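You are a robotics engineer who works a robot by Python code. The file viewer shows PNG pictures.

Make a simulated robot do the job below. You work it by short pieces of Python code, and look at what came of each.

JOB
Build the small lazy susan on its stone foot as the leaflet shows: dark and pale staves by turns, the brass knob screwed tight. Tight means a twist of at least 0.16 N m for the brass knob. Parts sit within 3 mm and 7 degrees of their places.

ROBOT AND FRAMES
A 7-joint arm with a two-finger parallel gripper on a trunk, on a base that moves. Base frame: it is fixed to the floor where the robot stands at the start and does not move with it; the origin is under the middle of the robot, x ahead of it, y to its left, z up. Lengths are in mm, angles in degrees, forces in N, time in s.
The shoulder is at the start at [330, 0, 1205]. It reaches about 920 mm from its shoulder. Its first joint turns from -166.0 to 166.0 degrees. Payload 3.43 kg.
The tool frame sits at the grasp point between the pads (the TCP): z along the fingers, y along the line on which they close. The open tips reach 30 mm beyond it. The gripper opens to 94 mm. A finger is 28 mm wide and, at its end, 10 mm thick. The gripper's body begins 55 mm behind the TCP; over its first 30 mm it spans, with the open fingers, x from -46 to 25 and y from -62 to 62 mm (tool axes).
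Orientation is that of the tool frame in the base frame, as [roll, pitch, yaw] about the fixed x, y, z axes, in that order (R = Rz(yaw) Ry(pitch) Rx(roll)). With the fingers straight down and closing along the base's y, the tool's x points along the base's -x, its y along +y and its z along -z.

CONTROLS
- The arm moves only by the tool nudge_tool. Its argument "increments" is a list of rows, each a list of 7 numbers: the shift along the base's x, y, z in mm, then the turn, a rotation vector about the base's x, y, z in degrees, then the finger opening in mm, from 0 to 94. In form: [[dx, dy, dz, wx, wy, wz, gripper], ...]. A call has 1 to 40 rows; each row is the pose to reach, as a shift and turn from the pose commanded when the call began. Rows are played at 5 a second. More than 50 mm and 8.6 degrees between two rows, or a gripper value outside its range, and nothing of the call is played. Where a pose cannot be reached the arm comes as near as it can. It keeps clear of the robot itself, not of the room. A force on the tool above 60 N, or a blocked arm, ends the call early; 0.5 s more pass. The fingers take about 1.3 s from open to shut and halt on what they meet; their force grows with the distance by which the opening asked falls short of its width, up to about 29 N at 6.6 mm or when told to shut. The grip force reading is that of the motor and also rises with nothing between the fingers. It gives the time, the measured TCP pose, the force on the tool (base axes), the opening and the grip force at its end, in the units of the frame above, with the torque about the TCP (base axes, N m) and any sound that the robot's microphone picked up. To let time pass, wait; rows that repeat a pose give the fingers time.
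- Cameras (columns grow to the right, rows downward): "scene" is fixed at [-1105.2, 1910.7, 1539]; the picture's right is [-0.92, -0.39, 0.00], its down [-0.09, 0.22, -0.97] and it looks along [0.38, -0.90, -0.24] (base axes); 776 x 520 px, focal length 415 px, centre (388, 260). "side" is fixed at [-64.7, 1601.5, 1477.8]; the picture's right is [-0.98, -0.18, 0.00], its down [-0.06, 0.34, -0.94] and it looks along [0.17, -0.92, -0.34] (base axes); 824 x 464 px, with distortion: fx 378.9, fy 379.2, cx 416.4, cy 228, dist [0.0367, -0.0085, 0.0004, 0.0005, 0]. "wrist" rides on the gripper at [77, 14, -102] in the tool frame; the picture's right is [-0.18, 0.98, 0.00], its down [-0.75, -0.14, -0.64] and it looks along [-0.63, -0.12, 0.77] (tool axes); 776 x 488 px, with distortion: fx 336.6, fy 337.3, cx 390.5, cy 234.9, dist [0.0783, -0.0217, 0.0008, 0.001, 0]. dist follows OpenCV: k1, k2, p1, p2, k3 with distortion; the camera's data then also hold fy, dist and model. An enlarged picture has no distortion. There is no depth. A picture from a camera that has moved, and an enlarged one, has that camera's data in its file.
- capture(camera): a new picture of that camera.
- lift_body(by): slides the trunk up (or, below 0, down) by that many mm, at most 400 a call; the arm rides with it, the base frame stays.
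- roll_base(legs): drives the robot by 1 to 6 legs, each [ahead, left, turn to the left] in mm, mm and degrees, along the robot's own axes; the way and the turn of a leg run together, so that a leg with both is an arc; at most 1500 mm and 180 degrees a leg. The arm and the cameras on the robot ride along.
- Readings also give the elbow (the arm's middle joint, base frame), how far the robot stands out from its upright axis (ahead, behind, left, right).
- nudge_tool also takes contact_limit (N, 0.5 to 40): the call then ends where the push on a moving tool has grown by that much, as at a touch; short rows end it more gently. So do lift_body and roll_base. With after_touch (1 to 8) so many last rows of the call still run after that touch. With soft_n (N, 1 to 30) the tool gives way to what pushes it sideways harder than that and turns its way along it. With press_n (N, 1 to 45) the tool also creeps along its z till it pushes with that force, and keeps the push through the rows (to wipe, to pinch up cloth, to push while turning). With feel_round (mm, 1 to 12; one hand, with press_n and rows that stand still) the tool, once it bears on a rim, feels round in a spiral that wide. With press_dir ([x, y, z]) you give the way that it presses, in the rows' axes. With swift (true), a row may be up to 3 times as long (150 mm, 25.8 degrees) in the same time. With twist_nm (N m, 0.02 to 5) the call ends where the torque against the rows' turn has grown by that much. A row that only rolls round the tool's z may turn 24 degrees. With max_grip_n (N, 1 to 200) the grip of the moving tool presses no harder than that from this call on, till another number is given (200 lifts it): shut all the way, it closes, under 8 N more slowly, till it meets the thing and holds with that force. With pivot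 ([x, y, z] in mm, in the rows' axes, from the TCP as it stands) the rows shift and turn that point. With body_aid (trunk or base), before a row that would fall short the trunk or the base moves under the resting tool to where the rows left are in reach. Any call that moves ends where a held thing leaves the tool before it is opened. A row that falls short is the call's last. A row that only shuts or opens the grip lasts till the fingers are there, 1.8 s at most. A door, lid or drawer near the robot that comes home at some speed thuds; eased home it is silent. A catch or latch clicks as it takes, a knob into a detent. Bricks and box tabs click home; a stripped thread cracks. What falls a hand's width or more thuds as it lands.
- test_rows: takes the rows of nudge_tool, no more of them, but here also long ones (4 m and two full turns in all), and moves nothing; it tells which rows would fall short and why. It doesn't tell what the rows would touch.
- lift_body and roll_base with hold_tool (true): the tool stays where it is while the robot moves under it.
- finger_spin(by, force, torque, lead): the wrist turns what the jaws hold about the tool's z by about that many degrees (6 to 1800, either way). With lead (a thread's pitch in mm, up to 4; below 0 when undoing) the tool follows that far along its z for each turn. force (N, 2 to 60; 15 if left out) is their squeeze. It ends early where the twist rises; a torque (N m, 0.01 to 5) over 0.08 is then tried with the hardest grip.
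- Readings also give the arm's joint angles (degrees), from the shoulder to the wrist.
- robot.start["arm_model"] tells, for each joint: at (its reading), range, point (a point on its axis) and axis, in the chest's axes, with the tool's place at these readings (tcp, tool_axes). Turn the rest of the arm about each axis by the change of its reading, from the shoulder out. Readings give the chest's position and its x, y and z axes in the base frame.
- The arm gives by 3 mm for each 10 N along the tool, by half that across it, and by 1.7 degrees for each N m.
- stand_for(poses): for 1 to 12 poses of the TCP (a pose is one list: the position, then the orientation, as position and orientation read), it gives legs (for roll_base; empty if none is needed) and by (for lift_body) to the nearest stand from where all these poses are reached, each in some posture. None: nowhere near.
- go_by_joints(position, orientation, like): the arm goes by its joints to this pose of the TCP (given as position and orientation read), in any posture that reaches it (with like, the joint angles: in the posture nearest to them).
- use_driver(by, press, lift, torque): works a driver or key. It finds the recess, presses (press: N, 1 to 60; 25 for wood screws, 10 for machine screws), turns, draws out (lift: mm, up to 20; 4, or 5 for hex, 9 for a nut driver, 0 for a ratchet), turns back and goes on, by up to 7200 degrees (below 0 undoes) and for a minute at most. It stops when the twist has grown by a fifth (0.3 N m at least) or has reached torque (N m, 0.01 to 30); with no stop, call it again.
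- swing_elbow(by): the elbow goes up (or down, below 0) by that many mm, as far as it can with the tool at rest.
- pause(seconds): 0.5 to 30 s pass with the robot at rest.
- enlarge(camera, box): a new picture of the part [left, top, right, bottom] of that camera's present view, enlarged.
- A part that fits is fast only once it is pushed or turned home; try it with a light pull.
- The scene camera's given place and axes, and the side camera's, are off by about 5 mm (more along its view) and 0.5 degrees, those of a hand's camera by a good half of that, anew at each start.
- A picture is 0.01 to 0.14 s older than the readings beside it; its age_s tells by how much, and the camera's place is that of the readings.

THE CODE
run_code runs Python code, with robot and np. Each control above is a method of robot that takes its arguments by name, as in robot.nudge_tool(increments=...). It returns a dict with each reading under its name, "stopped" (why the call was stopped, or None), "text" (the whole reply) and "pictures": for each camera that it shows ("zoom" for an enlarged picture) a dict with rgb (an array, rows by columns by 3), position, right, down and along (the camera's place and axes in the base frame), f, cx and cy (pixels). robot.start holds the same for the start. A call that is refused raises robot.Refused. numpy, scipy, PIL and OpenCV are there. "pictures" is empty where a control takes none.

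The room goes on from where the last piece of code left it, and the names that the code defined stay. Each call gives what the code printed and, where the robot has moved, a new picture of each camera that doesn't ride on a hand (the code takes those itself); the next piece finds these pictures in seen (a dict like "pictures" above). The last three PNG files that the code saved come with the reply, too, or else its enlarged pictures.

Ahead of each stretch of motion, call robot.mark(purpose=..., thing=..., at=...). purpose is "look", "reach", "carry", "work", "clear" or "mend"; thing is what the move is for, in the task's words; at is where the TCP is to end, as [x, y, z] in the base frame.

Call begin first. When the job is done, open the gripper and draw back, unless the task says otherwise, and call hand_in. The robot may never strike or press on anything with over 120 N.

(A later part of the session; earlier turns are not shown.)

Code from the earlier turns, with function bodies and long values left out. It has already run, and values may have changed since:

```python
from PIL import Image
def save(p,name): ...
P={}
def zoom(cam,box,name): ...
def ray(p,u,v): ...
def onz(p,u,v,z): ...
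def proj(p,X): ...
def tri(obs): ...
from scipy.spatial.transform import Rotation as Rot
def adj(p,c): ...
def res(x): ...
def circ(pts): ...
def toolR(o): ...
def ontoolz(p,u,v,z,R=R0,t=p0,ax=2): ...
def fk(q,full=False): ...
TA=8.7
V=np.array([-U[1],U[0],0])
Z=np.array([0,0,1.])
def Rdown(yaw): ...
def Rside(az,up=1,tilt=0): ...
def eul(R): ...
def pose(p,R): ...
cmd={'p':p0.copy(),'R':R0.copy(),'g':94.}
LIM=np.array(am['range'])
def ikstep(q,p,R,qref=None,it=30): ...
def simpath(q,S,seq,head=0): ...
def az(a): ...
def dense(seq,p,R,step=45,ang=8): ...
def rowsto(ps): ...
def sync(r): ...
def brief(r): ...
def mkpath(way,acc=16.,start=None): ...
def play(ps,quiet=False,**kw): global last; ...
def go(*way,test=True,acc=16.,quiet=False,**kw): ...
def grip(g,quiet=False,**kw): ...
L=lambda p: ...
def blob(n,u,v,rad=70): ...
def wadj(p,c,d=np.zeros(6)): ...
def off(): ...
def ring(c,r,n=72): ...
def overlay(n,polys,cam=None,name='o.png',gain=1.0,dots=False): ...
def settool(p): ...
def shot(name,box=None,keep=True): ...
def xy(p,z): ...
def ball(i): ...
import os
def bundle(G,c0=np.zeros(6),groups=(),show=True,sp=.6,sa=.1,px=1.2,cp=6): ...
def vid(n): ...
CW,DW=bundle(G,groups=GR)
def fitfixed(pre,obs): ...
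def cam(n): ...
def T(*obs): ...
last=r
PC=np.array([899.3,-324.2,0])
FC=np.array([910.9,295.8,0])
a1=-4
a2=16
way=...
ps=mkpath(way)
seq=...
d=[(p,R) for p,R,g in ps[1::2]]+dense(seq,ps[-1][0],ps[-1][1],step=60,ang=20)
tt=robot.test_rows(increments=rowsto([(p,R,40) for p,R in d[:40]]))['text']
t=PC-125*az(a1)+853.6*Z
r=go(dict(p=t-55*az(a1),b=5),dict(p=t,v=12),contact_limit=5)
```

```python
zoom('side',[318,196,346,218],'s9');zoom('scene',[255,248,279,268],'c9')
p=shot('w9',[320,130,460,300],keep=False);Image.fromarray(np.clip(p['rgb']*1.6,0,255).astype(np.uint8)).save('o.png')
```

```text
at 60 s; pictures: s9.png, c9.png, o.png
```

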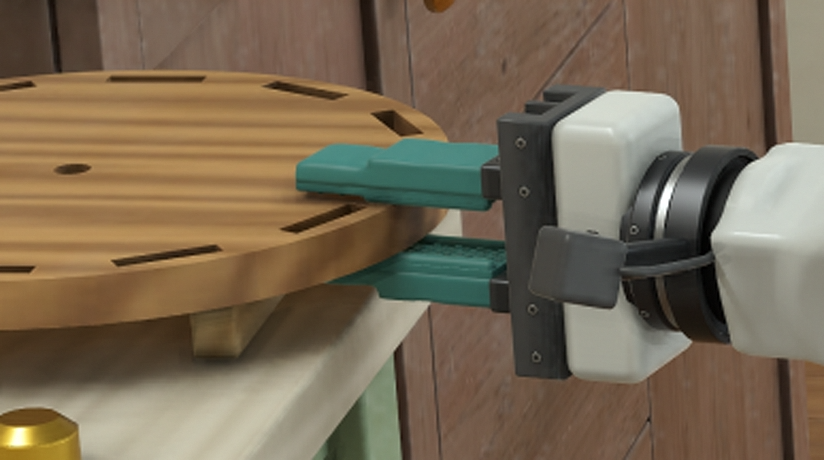

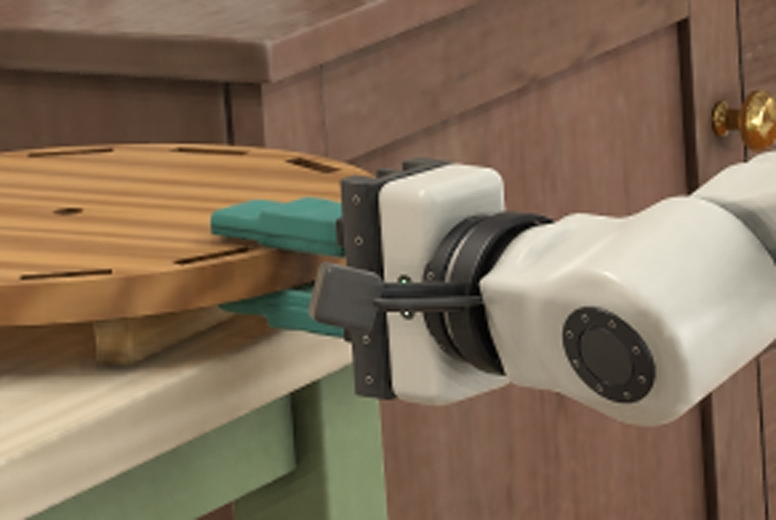

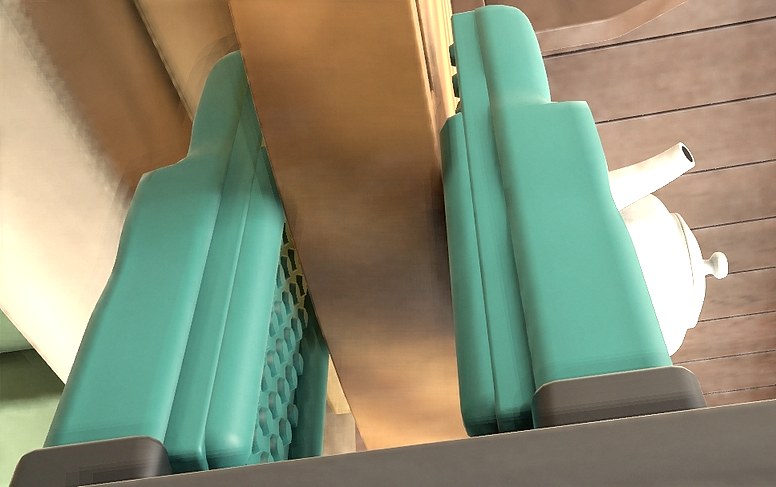

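```python
def intool(n,u,v,val,ax):
    p=P[n];return ontoolz(cam(n),u,v,val,p['tR'],p['tp'],ax)
print('lower rib near',[intool('w9',u,v,13,0) for u,v in [(283,215),(265,350),(250,440)]])
print('upper rib near',[intool('w9',u,v,13,0) for u,v in [(441,135),(450,280),(462,420)]])
print('upper pad tip',[intool('w9',u,v,14,0) for u,v in [(451,15),(460,110),(450,60)]])
print('rim lower',[intool('w9',u,v,-9,2) for u,v in [(283,215),(308,290),(335,365)]])
print('rim upper',[intool('w9',u,v,-9,2) for u,v in [(440,170),(450,280)]])
print('open 29.6: pad/rib',[intool('w6',u,v,13,0) for u,v in [(457,145),(452,235),(465,330),(288,176),(291,265),(270,400)]])
```

```text
lower rib near [array([ 13.   ,  -8.819, -10.42 ]), array([ 13.   ,  -8.618, -31.79 ]), array([ 13.   ,  -8.776, -42.627])]
upper rib near [array([13.   ,  8.825,  0.882]), array([ 13.   ,   8.637, -25.563]), array([ 13.   ,   8.774, -43.375])]
upper pad tip [array([14.   , 11.519, 30.39 ]), array([14.  , 11.33,  4.08]), array([14.   , 10.763, 17.093])]
rim lower [array([12.059, -9.19 , -9.   ]), array([ 1.228, -9.014, -9.   ]), array([-11.131,  -8.569,  -9.   ])]
rim upper [array([14.631,  8.578, -9.   ]), array([-0.313,  7.461, -9.   ])]
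open 29.6: pad/rib [array([13.   , 15.331, 32.997]), array([13.   , 12.408,  1.469]), array([ 13.   ,  12.55 , -22.196]), array([ 13.   , -16.523,  32.499]), array([ 13.   , -12.498,   0.319]), array([ 13.   , -11.848, -30.361])]
at 60 s; pictures: none, as the robot has not moved
```

```python
robot.mark(purpose='carry',thing='wooden plate',at=L(FC-125*az(a2)+872*Z))
GP=cmd['p'].copy()
go(dict(p=GP+30*Z,v=8))
shot('w10',[250,0,520,280]);zoom('side',[280,185,370,230],'s10');
```

```text
t 61.5 pos [773.2, -315.8, 884.3] ori [90.4, -0.1, 85.7] F [-0.9, -0.3, -6.9] T [0.11, 0.86, -0.01] w 23.2 gf 29.3 | stop: None
   q [82.9, 56.1, -92.4, 71.1, -137.1, -12.4, -75.1] elbow [257.4, -287.1, 995.5] dcmd [-1.4 -0.3  0.7] ["joints allow a turn about the tool's z of: [260.0, -110.0]"]
at 61 s; pictures: scene, side, w10.png, s10.png
```

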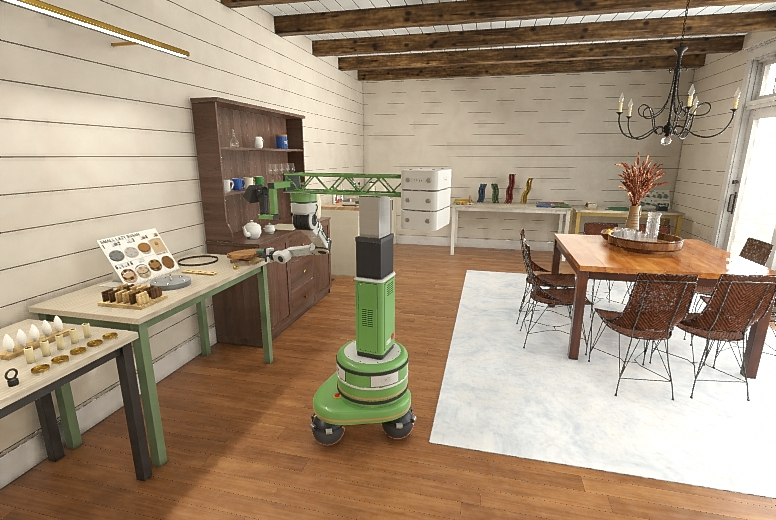

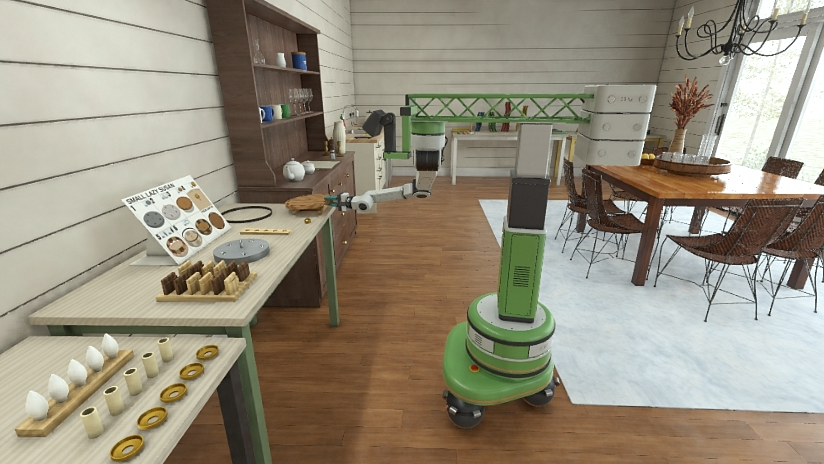

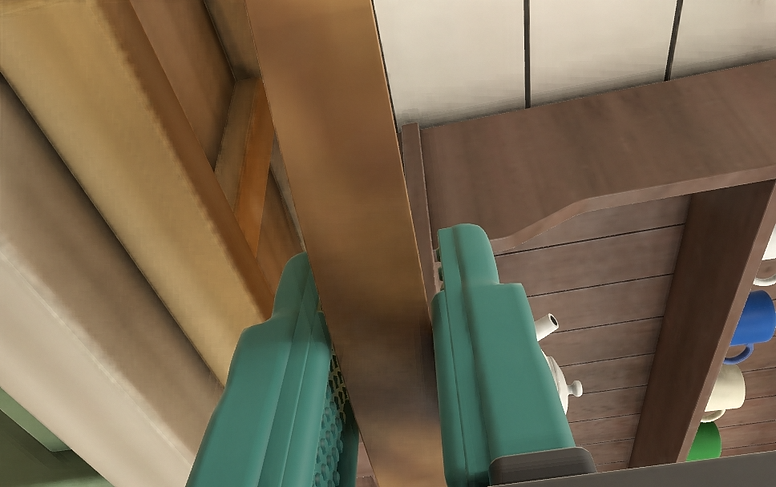

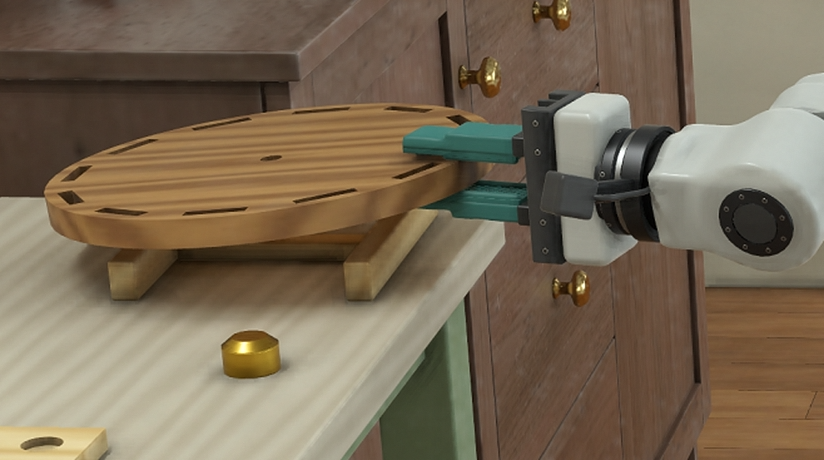

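```python
t=FC-125.5*az(a2)+913*Z
way=[dict(p=xy(GP,925)+[4,25,0],b=35,v=30),dict(p=[800,-20,930],R=Rside((a1+a2)/2,1,-.5),b=250,v=36),dict(p=xy(t,926)-25*az(a2+90),R=Rside(a2,1,-1),b=22,v=36),dict(p=t,v=10)]
go(*way,acc=8)
zoom('side',[205,212,295,262],'s11');zoom('scene',[140,252,215,302],'c11');shot('w11');
```

```text
t 66.3 pos [789.0, 260.8, 912.0] ori [88.8, 0.2, 105.8] F [-0.2, -0.6, -7.4] T [-0.23, 0.81, 0.01] w 23.3 gf 29.0 | stop: None
   q [-38.3, 14.5, 25.7, 89.4, -166.2, 11.7, -109.9] elbow [287.6, 73.3, 853.7] dcmd [-1.3 -0.4 -1. ] ["joints allow a turn about the tool's z of: [360.0, -60.0]"]
at 66 s; pictures: scene, side, s11.png, c11.png, w11.png
```

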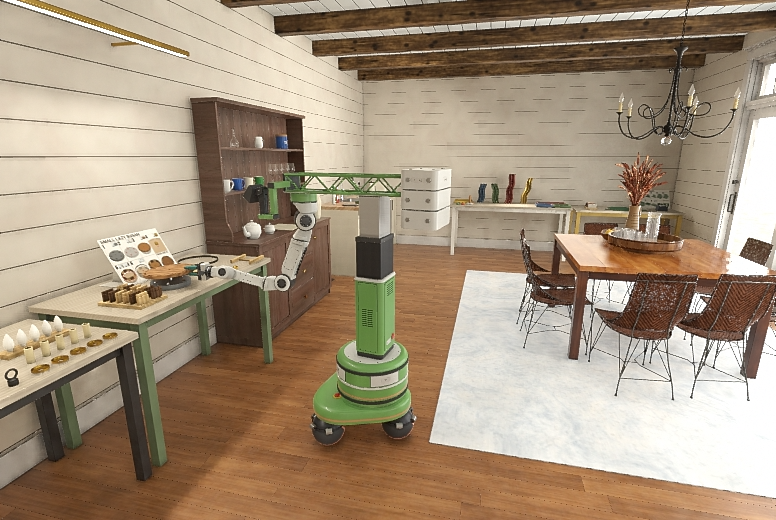

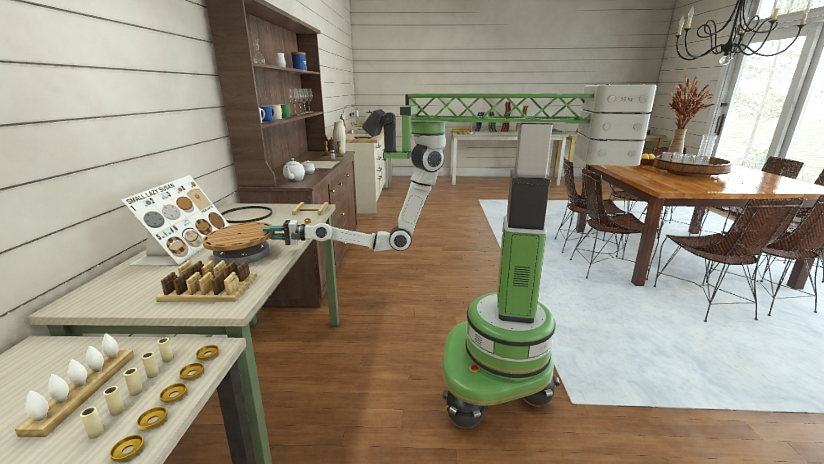

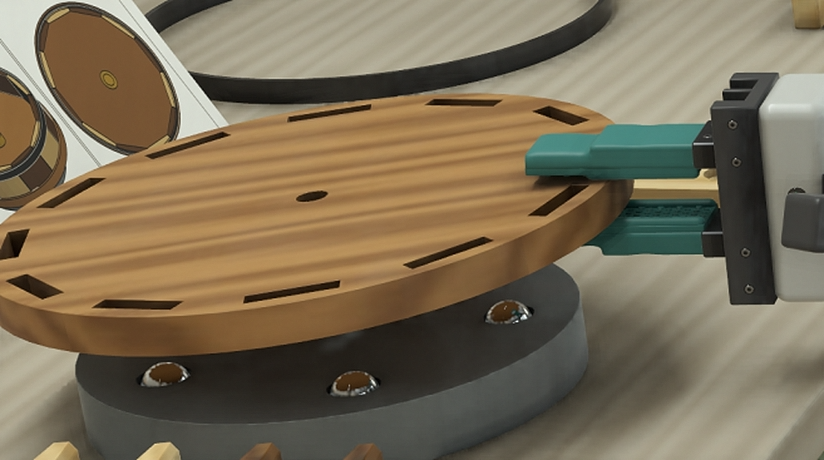

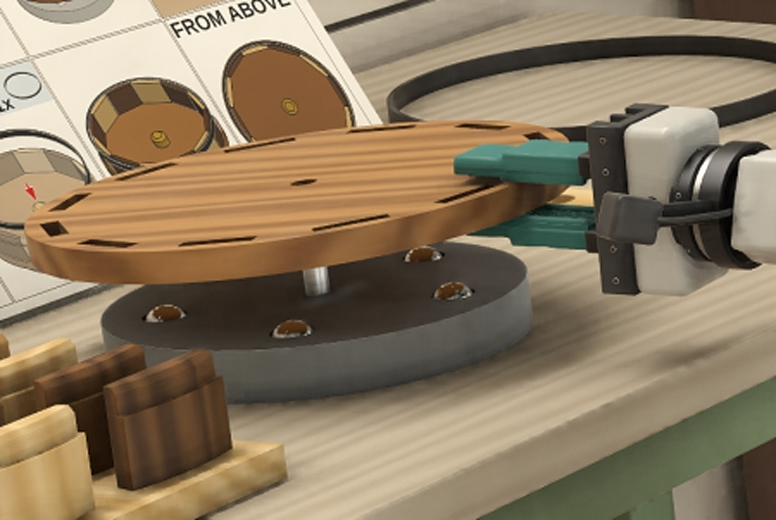

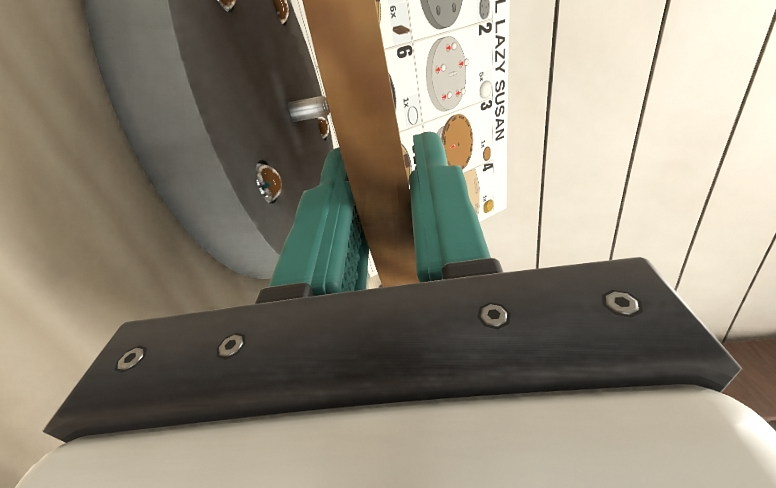

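```python
zoom('side',[228,226,252,242],'s12');zoom('scene',[158,262,182,286],'c12')
h1=blob('s11',312,196,30);h2=blob('c11',303,182,25);print(h1,h2)
print('hole',T(h1,h2))
print('pin top',T(('s6',109,190),('c6',148,270.5)),T(('s_foot',299,187),('c_foot',258,236)),'base',T(('s6',127.5,316),('c6',158,365)),T(('s_foot',307,249),('c_foot',264,287)),DW['pin_top'])
for n in ('s6','c6'):
    overlay(n,[ring(xy(FC,850.2),6,12),ring(xy(FC,887),3,12)],cam=cam(n),name='o_'+n+'.png',dots=True)
Image.fromarray(np.hstack([np.array(Image.open('o_s6.png').crop((50,160,200,350)).resize((450,570))),np.array(Image.open('o_c6.png').crop((90,240,240,430)).resize((450,570)))])).save('o.png')
os.remove('o_s6.png');os.remove('o_c6.png')
```

```text
('s11', 311.49865341186523, 196.12719345092773) ('c11', 302.6121997833252, 182.33679580688477)
hole (array([911.374, 295.44 , 913.634]), [0.0, 0.0])
pin top (array([911.83 , 294.114, 885.984]), [0.2, 0.2]) (array([910.92 , 295.323, 886.182]), [0.3, 0.3]) base (array([910.987, 296.092, 851.127]), [0.3, 0.3]) (array([912.37 , 295.069, 850.291]), [0.2, 0.2]) [910.878 295.859 887.015]
at 66 s; pictures: s12.png, c12.png, o.png
```

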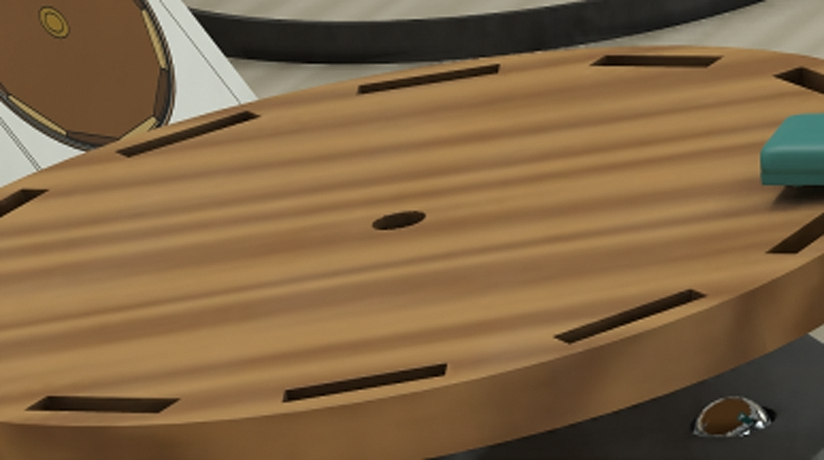

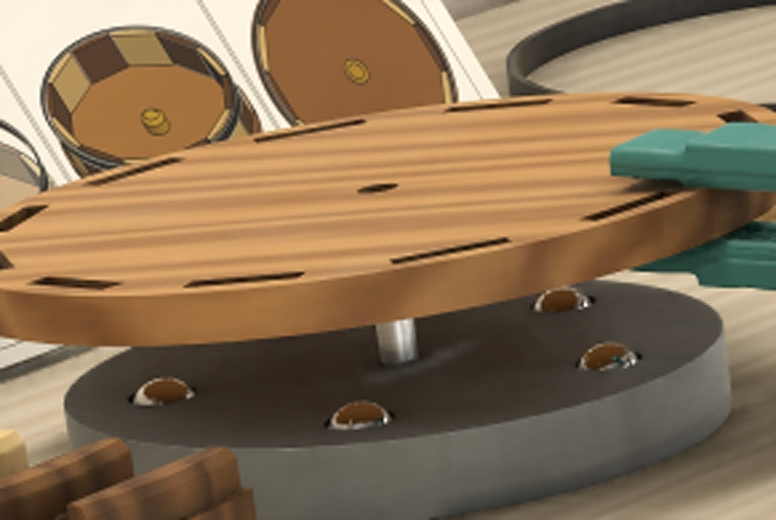

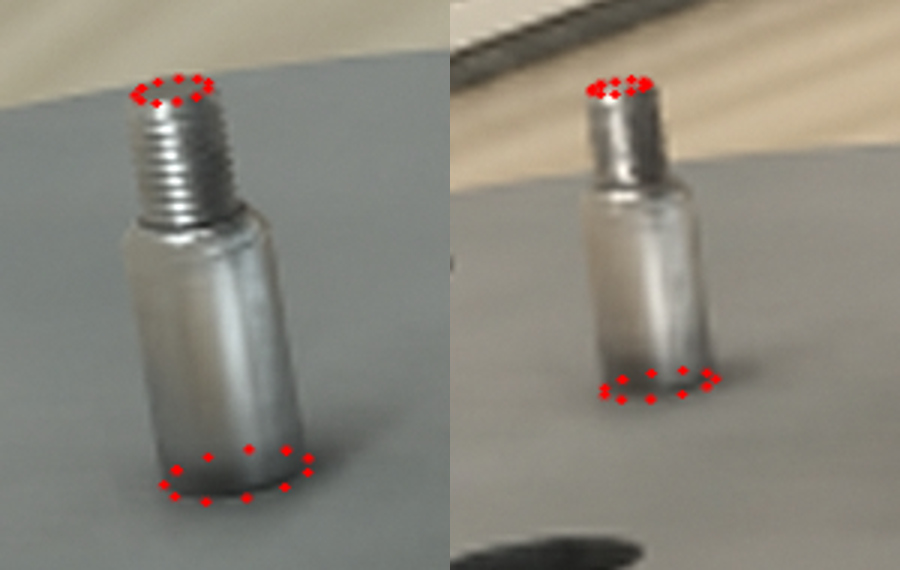

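```python
c=cmd['p'].copy();CR=cmd['R'].copy()
r=go(dict(p=c+.6*az(a2)-4*Z,v=3,b=1),dict(p=c+.6*az(a2)-39*Z,v=2.5),contact_limit=2.5)
CP=c+.6*az(a2)
zoom('side',[205,220,295,270],'s13');shot('w13',[200,0,520,280]);
```

```text
t 69.0 pos [790.6, 260.9, 884.1] ori [88.4, -0.2, 106.0] F [-3.4, 0.0, -5.3] T [-0.16, 0.73, 0.14] w 23.3 gf 28.8 | stop: stopped in row 11: the force on the tool changed by as much as was asked; the commanded pose now lies on the row's line, as far along as the tool got
   q [-39.0, 14.9, 23.4, 77.9, -124.9, -0.1, -150.9] elbow [287.9, 79.4, 850.2] dcmd [0. 0. 0.] ["joints allow a turn about the tool's z of: [360.0, -60.0]", "stopped in row 11: the force on the tool changed by as much as was asked; the commanded pose now lies on the row's line, as far along as the tool got"]
at 69 s; pictures: scene, side, s13.png, w13.png
```

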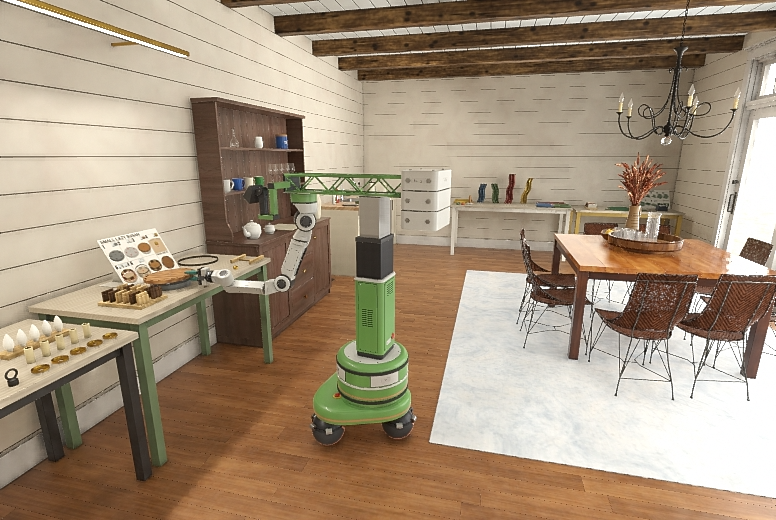

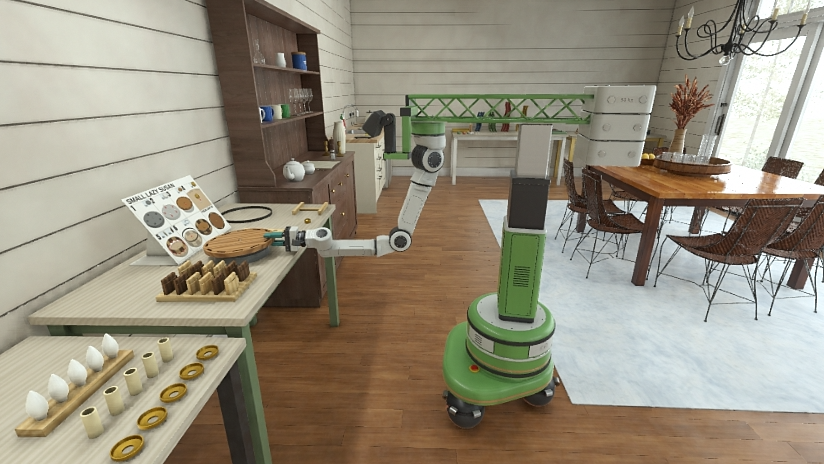

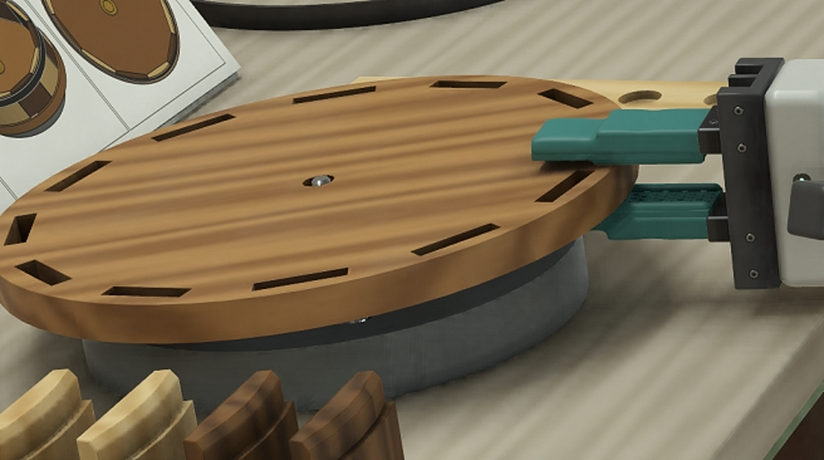

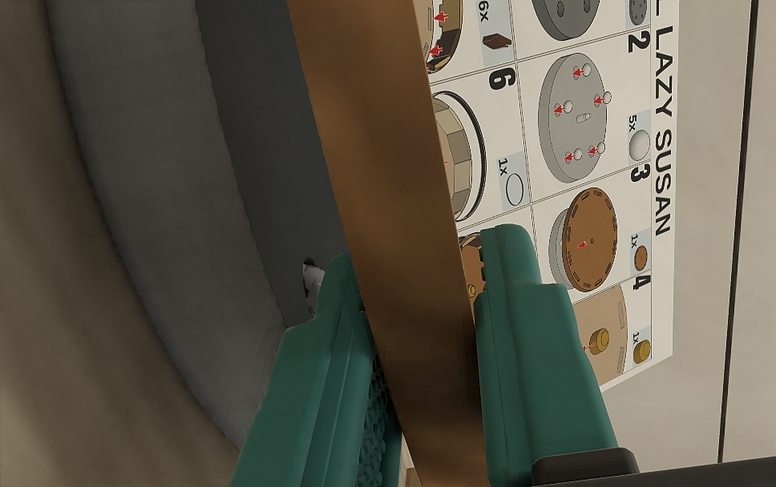

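```python
cmd['p']=xy(CP,884.5);cmd['R']=CR.copy()
CP=CP-.9*az(0)
r=go(dict(p=xy(CP,883.5),v=2),dict(p=xy(CP,875.5),v=1.5),contact_limit=3)
zoom('side',[205,220,295,270],'s13');shot('w13',[200,0,520,280]);
```

```text
t 70.1 pos [791.9, 260.5, 877.6] ori [88.4, -0.1, 106.0] F [-3.6, 1.1, -5.1] T [-0.24, 0.75, 0.14] w 23.3 gf 28.4 | stop: stopped in row 3: the force on the tool changed by as much as was asked; the commanded pose now lies on the row's line, as far along as the tool got
   q [-33.8, 14.4, 17.0, 77.1, -126.2, -1.4, -148.0] elbow [291.6, 71.5, 850.8] dcmd [0. 0. 0.] ["joints allow a turn about the tool's z of: [350.0, -60.0]", "stopped in row 3: the force on the tool changed by as much as was asked; the commanded pose now lies on the row's line, as far along as the tool got"]
at 70 s; pictures: scene, side, s13.png, w13.png
```

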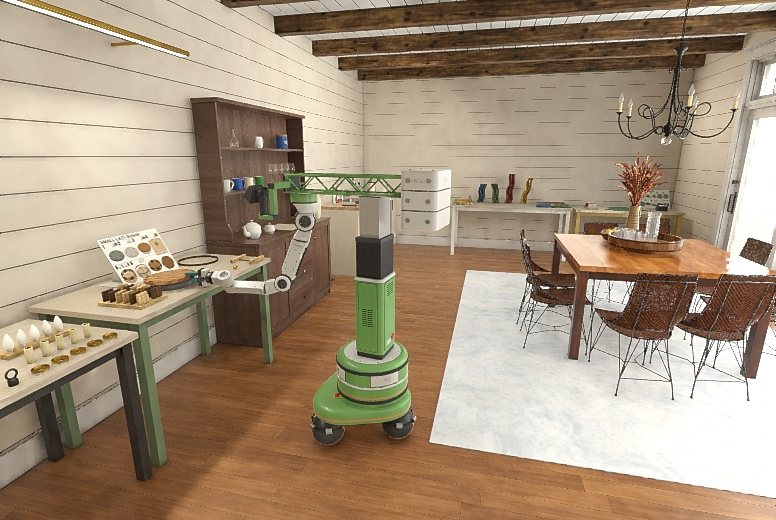

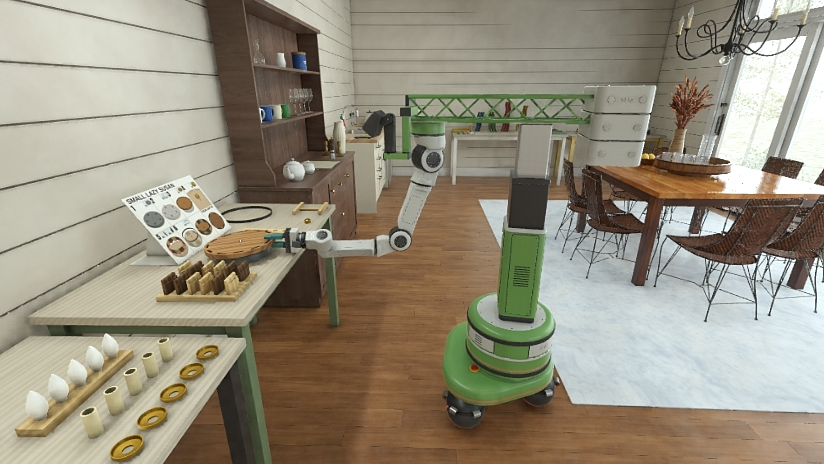

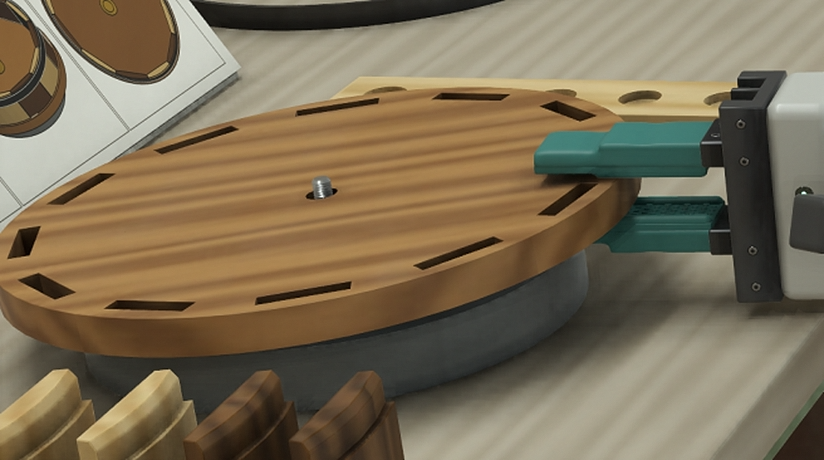

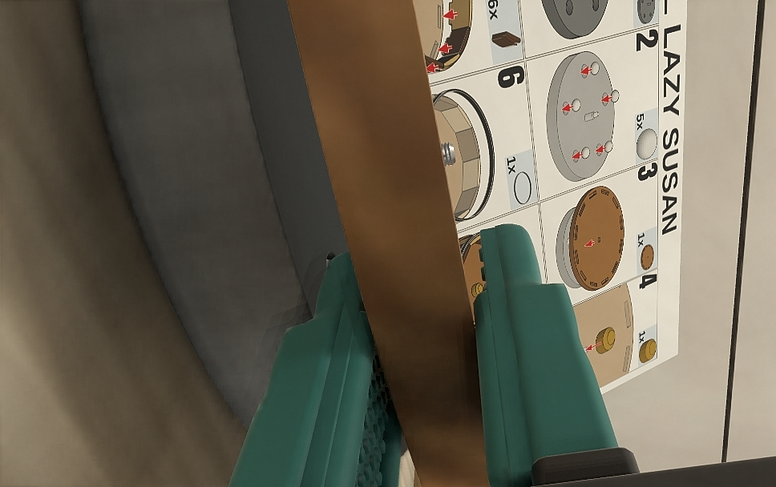

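```python
cmd['R']=CR.copy();cmd['g']=23.3;c=cmd['p'].copy()
robot.mark(purpose='clear',thing='wooden plate',at=L(c-60*az(a2)))
ps=[(c,CR,27),(c,CR,30),(c,CR,30)]+[(c-d*az(a2),CR,30) for d in (3,7,11,14,16)]+[(c-(16+.4*i)*az(a2),CR,30+4*i) for i in range(1,7)]+[(c-18.6*az(a2),CR,54)]
r=play(ps,contact_limit=12)
zoom('side',[205,220,295,270],'s14');shot('w14',[200,0,520,280]);
```

```text
t 73.6 pos [772.3, 256.2, 881.2] ori [88.9, 0.1, 105.8] F [-0.4, -0.2, -0.5] T [-0.03, -0.02, 0.02] w 54.4 gf 0.2 | stop: None
   q [-55.6, 13.3, 41.8, 81.9, -122.7, 1.8, -156.2] elbow [263.6, 89.9, 844.9] dcmd [-1.7  0.8  3.6] ["joints allow a turn about the tool's z of: [360.0, -60.0]"]
at 74 s; pictures: scene, side, s14.png, w14.png
```

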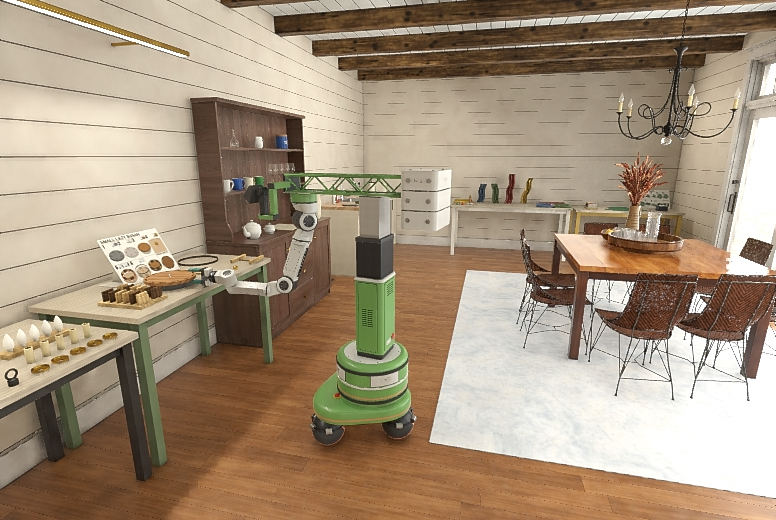

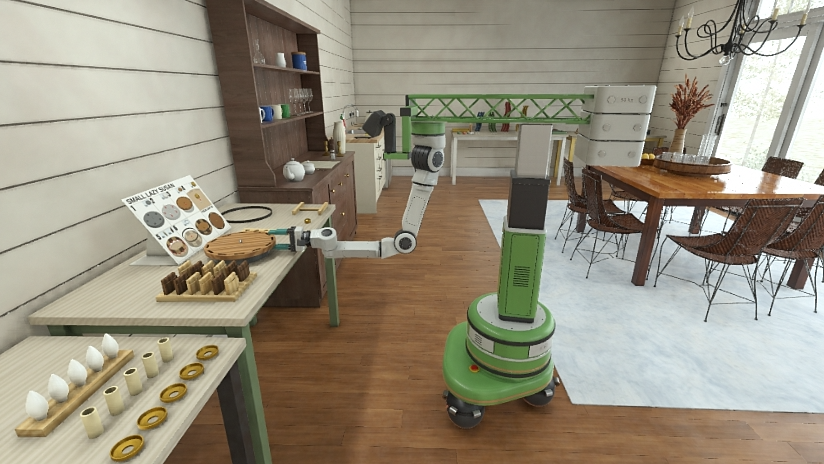

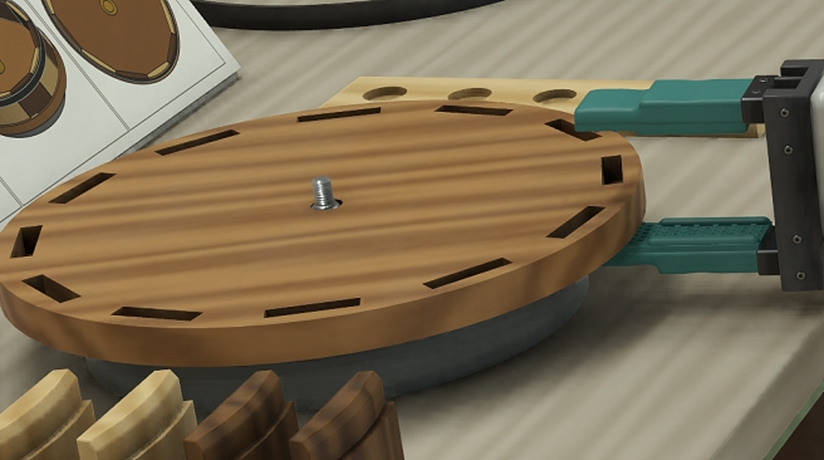

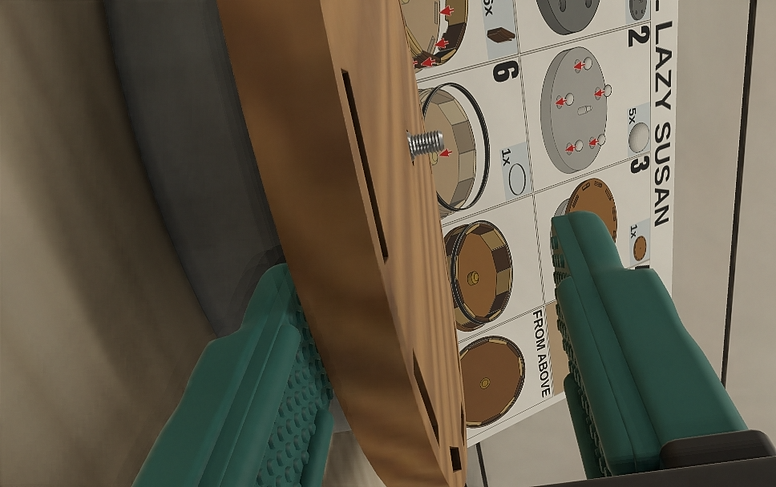

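```python
cmd['p']=np.array([772.8,255.7,880.]);cmd['R']=CR.copy();c=cmd['p'].copy()
KN=np.array([824.1,-126.5,0]);BC=np.array([200,130,0.]);Bnow=np.array([-150,11,0.])
sft=Bnow-BC
way=[dict(p=c-70*az(a2),b=30,v=25),dict(p=[640,60,960],R=Rot.from_rotvec(-np.radians(45)*V).as_matrix()@Rdown(TA-90),b=150),dict(p=xy(KN+sft,1000),R=Rdown(TA-90),g=56)]
ps=mkpath(way);print(len(ps))
seq=[(xy(KN+sft,860),Rdown(TA-90)),(xy(KN+sft,960),Rdown(TA-90)),(xy(FC+sft,960),Rdown(TA-90)),(xy(FC+sft,910),Rdown(TA-90))]
d=[(p,R) for p,R,g in ps]+dense(seq,ps[-1][0],ps[-1][1],step=100,ang=20)
print(robot.test_rows(increments=rowsto([(p,R,40) for p,R in d[:40]]))['text'])
```

```text
18
would fall short: row 7, 8, 9, 10, 11, 12, 13, 14, 15, 16, 17, 18, 19, 20, 21, 22, 23, 24 (row 7: joint 5, 7 at its end (1 is at the shoulder); short by 19.0 mm and 4.0 degrees; another posture of the arm reaches the last pose; with body_aid the robot looks for a place from which the rows are in reach)
at 74 s; pictures: scene, side
```

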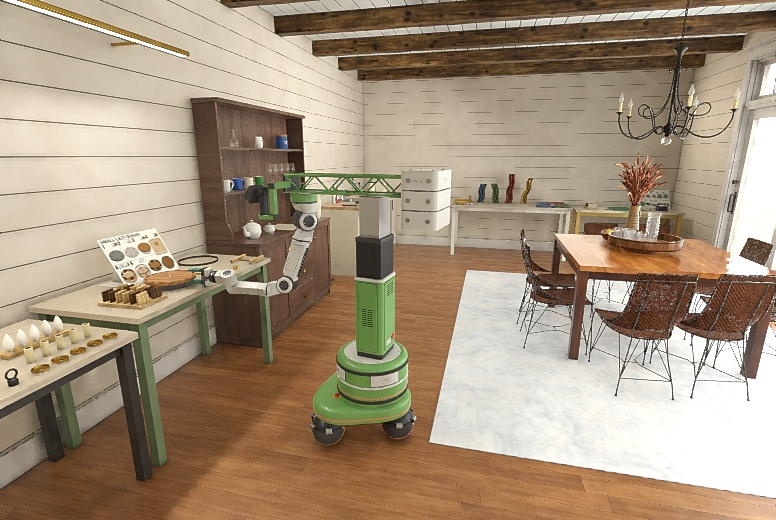

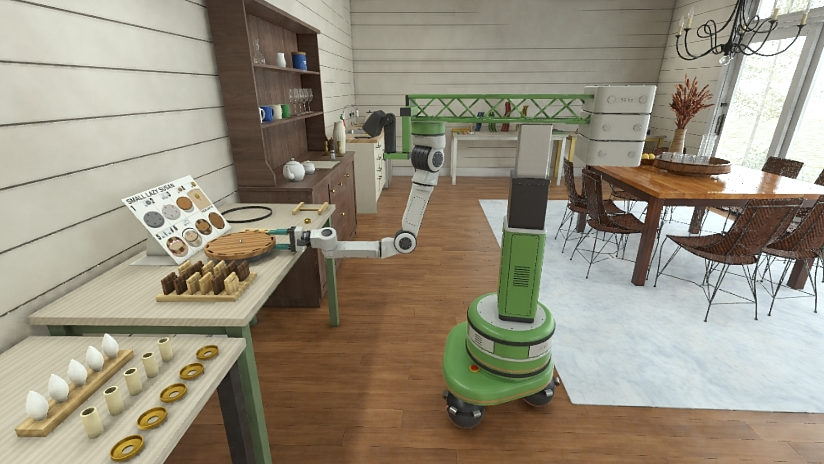

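```python
Sb=Bnow+[330,0,1205]
for mid in ([([690,-60,900],Rside(0,1,5)),([600,-230,950],Rside(-5,1,40))],[([700,-100,890],Rside(5,1,0)),([660,-280,920],Rside(0,1,20))]):
    way=[dict(p=c-70*az(a2),b=30,v=25)]+[dict(p=p,R=R,b=120) for p,R in mid]+[dict(p=xy(KN+sft,990),R=Rdown(TA-90),g=56)]
    ps=mkpath(way)
    d=[(p,R) for p,R,g in ps]+dense(seq,ps[-1][0],ps[-1][1],step=100,ang=20)
    print(len(ps),robot.test_rows(increments=rowsto([(p,R,40) for p,R in d[:40]]))['text'])
qa,e,a=ikstep(last['joint angles'],c-70*az(a2)-Sb,CR,it=40);print(qa,e,a)
qb,e,a=ikstep([85,85,-90,105,-90,90,-60],xy(KN+sft,990)-Sb,Rdown(TA-90),it=40);print(qb,e,a)
for s in np.linspace(0,1,11):
    t,Rm,pts,_=fk(qa+(qb-qa)*s,True);print(np.round(t+Sb),np.round(Rm[:,2],2),np.round(pts[3]+Sb))
```

```text
22 every row is in reach
24 every row is in reach
[-112.256    6.613   99.722   97.943 -149.901    7.201 -126.375] 3.595093471822542e-13 1.7470555167994327e-14
[ 98.03   89.251 -91.099 113.907 -91.127  89.298 -82.805] 1.530555893832145e-13 1.3644136630255506e-14
[706. 236. 880.] [0.96 0.28 0.02] [200.  59. 836.]
[717. 276. 935.] [0.94 0.34 0.03] [215. 113. 848.]
[ 747.  290. 1046.] [0.9  0.4  0.17] [266. 152. 871.]
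[ 767.  270. 1183.] [0.82 0.45 0.35] [341. 159. 903.]
[ 757.  234. 1309.] [0.69 0.53 0.48] [419. 122. 942.]
[ 726.  207. 1385.] [0.59 0.66 0.47] [478.  45. 985.]
[ 704.  187. 1389.] [0.57 0.78 0.26] [ 501.  -59. 1029.]
[ 704.  144. 1323.] [ 0.64  0.76 -0.11] [ 477. -171. 1074.]
[ 700.   44. 1209.] [ 0.66  0.53 -0.54] [ 407. -271. 1117.]
[ 635. -106. 1086.] [ 0.45  0.19 -0.87] [ 297. -340. 1159.]
[ 474. -246.  990.] [ 0.  0. -1.] [ 165. -362. 1200.]
at 74 s; pictures: scene, side
```

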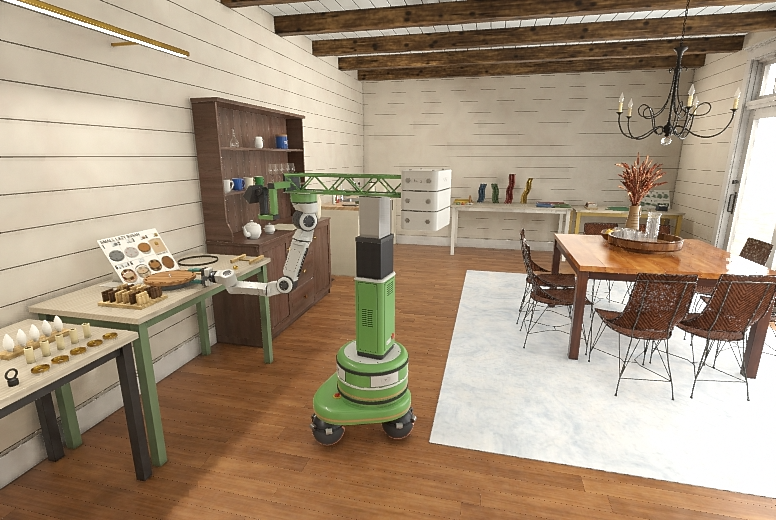

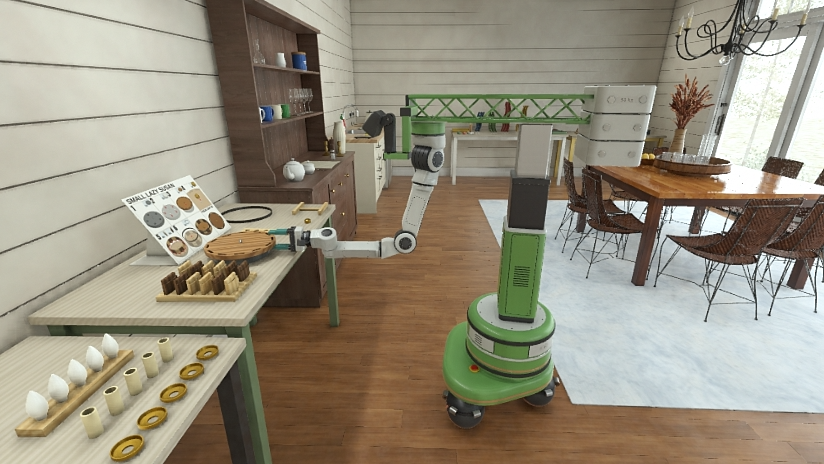

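```python
mid=[([690,-60,900],Rside(0,1,5)),([600,-230,950],Rside(-5,1,40))]
way=[dict(p=c-70*az(a2),b=30,v=25)]+[dict(p=p,R=R,b=120) for p,R in mid]+[dict(p=xy(KN+sft,990),R=Rdown(TA-90),g=56)]
r=go(*way)
```

```text
t 79.3 pos [472.3, -244.2, 991.6] ori [179.6, 0.1, 98.7] F [0.0, -0.9, 0.4] T [-0.03, -0.01, 0.03] w 56.0 gf 0.0 | stop: None
   q [-84.7, -66.2, 108.5, 115.0, -105.7, 115.3, -86.7] elbow [180.7, -337.5, 1066.3] dcmd [-1.8  1.3  1.6] ["joints allow a turn about the tool's z of: [0.0, 0.0]"]
at 79 s; pictures: scene, side
```

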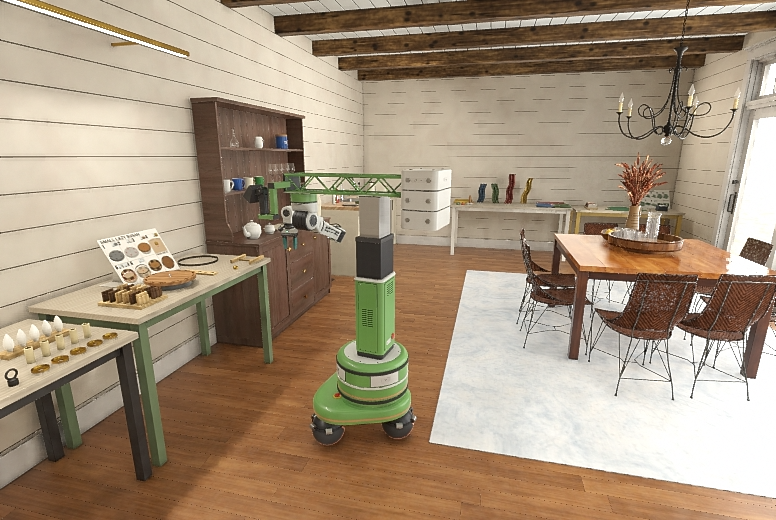

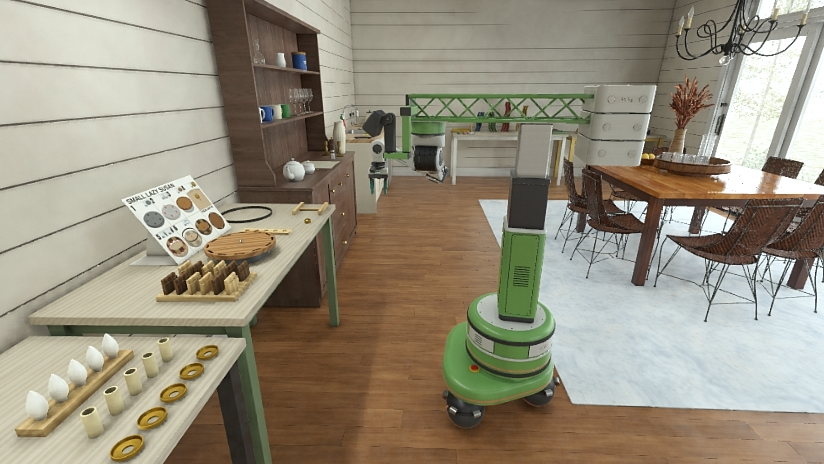

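```python
qa=np.array(last['joint angles']);tg=xy(KN+sft,965)
qb,e,a=ikstep([95,85,-90,110,-90,90,-80],tg-Sb,Rdown(TA-90),it=40);print(qb,e,a)
for s in np.linspace(0,1,11):
    t,Rm,pts,_=fk(qa+(qb-qa)*s,True);print(np.round(t+Sb),np.round(Rm[:,2],2),np.round(pts[3]+Sb))
robot.mark(purpose='reach',thing='brass knob',at=L(xy(KN,856)))
try:
    r=robot.go_by_joints(position=L(tg),orientation=eul(Rdown(TA-90)),like=L(qb));last=r;cmd['p']=tg.copy();cmd['R']=Rdown(TA-90);brief(r)
except robot.Refused as ex: print('refused',ex)
```

```text
[ 98.043  86.82  -93.272 113.652 -94.224  88.283 -82.933] 1.7053025658242404e-13 3.982731038716459e-14
[ 473. -244.  995.] [ 0.01  0.   -1.  ] [ 183. -335. 1066.]
[ 389. -180.  864.] [-0.15  0.36 -0.92] [  99. -267.  970.]
[368. -57. 807.] [-0.12  0.68 -0.72] [  69. -165.  896.]
[417.  59. 829.] [-0.01  0.87 -0.49] [103. -65. 849.]
[497. 123. 908.] [ 0.1   0.95 -0.3 ] [184.  -6. 833.]
[ 566.  134. 1008.] [ 0.17  0.96 -0.23] [282.  -6. 847.]
[ 604.  114. 1088.] [ 0.23  0.92 -0.31] [359. -63. 887.]
[ 621.   75. 1119.] [ 0.31  0.81 -0.5 ] [ 388. -157.  946.]
[ 622.    6. 1095.] [ 0.36  0.58 -0.74] [ 359. -257. 1018.]
[ 586. -106. 1033.] [ 0.27  0.26 -0.93] [ 278. -332. 1098.]
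[ 474. -245.  965.] [ 0.  0. -1.] [ 165. -361. 1183.]
refused it found no way there; nothing moved
at 79 s; pictures: scene, side
```

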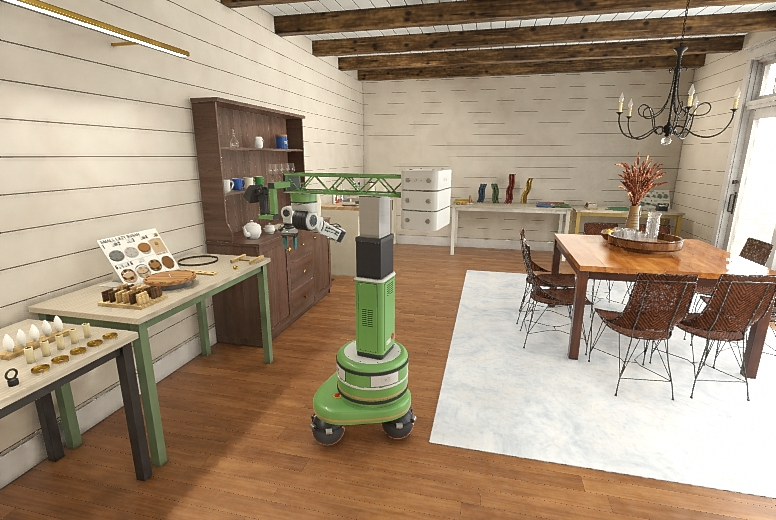

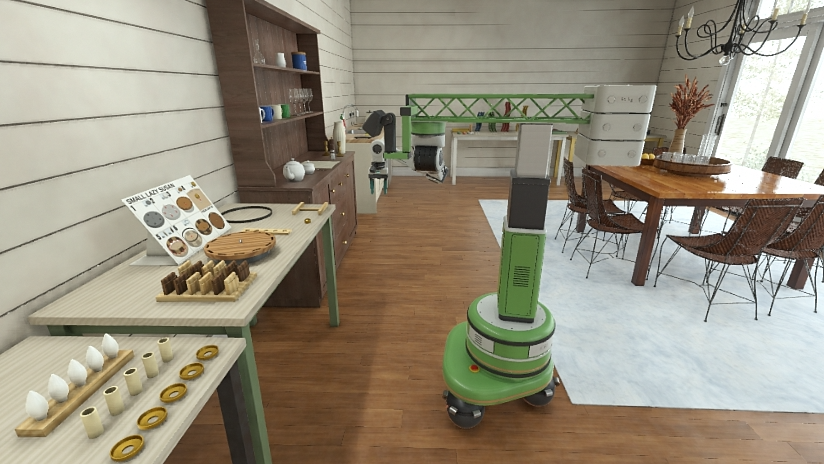

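```python
def leg(q0_,q1_,n=11):
    Ts=[fk(q0_+(q1_-q0_)*s) for s in np.linspace(0,1,n)];p=np.array([t for t,_ in Ts])
    a,b=p[0],p[-1];d=b-a;s=np.clip((p-a)@d/max(d@d,1e-6),0,1)
    dev=np.linalg.norm(p-a-s[:,None]*d,axis=1).max();sink=min(a[2],b[2])-p[:,2].min()
    ln=np.linalg.norm(np.diff(p,axis=0),axis=1).sum();rot=sum(np.degrees(np.linalg.norm(Rot.from_matrix(y[1]@x[1].T).as_rotvec())) for x,y in zip(Ts[:-1],Ts[1:]))
    return dev,sink,ln,rot,p
from scipy.optimize import minimize
def cost(qm):
    c_=0
    for x,y in ((qa,qm),(qm,qb)):
        dev,sink,ln,rot,p=leg(x,y,7);c_+=ln+2*rot+20*max(0,dev-150)+20*max(0,sink-25)+10*max(0,(p[:,0]+Sb[0]).max()-640)
    return c_+50*np.sum(np.clip(LIM[:,0]+5-qm,0,None)+np.clip(qm-LIM[:,1]+5,0,None))
s=minimize(cost,np.array([10,5,20,115,-150,60,-80.]),method='Powell',options=dict(maxfev=2500));qm=s.x;print(s.fun,qm)
for x,y in ((qa,qm),(qm,qb)): l=leg(x,y);print(np.round(l[:4]));print(np.round(l[4]+Sb).T)
t,Rm=fk(qm);print(t+Sb,Rm[:,2])
```

```text
1504.1590101677782 [  72.5    -35.766   20.634  141.386 -133.877  110.    -167.   ]
[148.  26. 604.  70.]
[[ 473.  390.  309.  241.  194.  171.  173.  193.  224.  257.  284.]
 [-244. -274. -275. -251. -209. -160. -115.  -82.  -67.  -72.  -96.]
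 [ 995.  942.  895.  855.  824.  800.  786.  779.  781.  790.  806.]]
[149.   0. 564. 108.]
[[ 284.  367.  435.  487.  525.  550.  562.  562.  549.  520.  474.]
 [ -96. -146. -178. -191. -187. -174. -162. -158. -169. -199. -246.]
 [ 806.  850.  908.  966. 1014. 1044. 1052. 1040. 1016.  987.  965.]]
[284.369 -96.16  805.562] [ 0.513  0.136 -0.848]
at 79 s; pictures: none, as the robot has not moved
```

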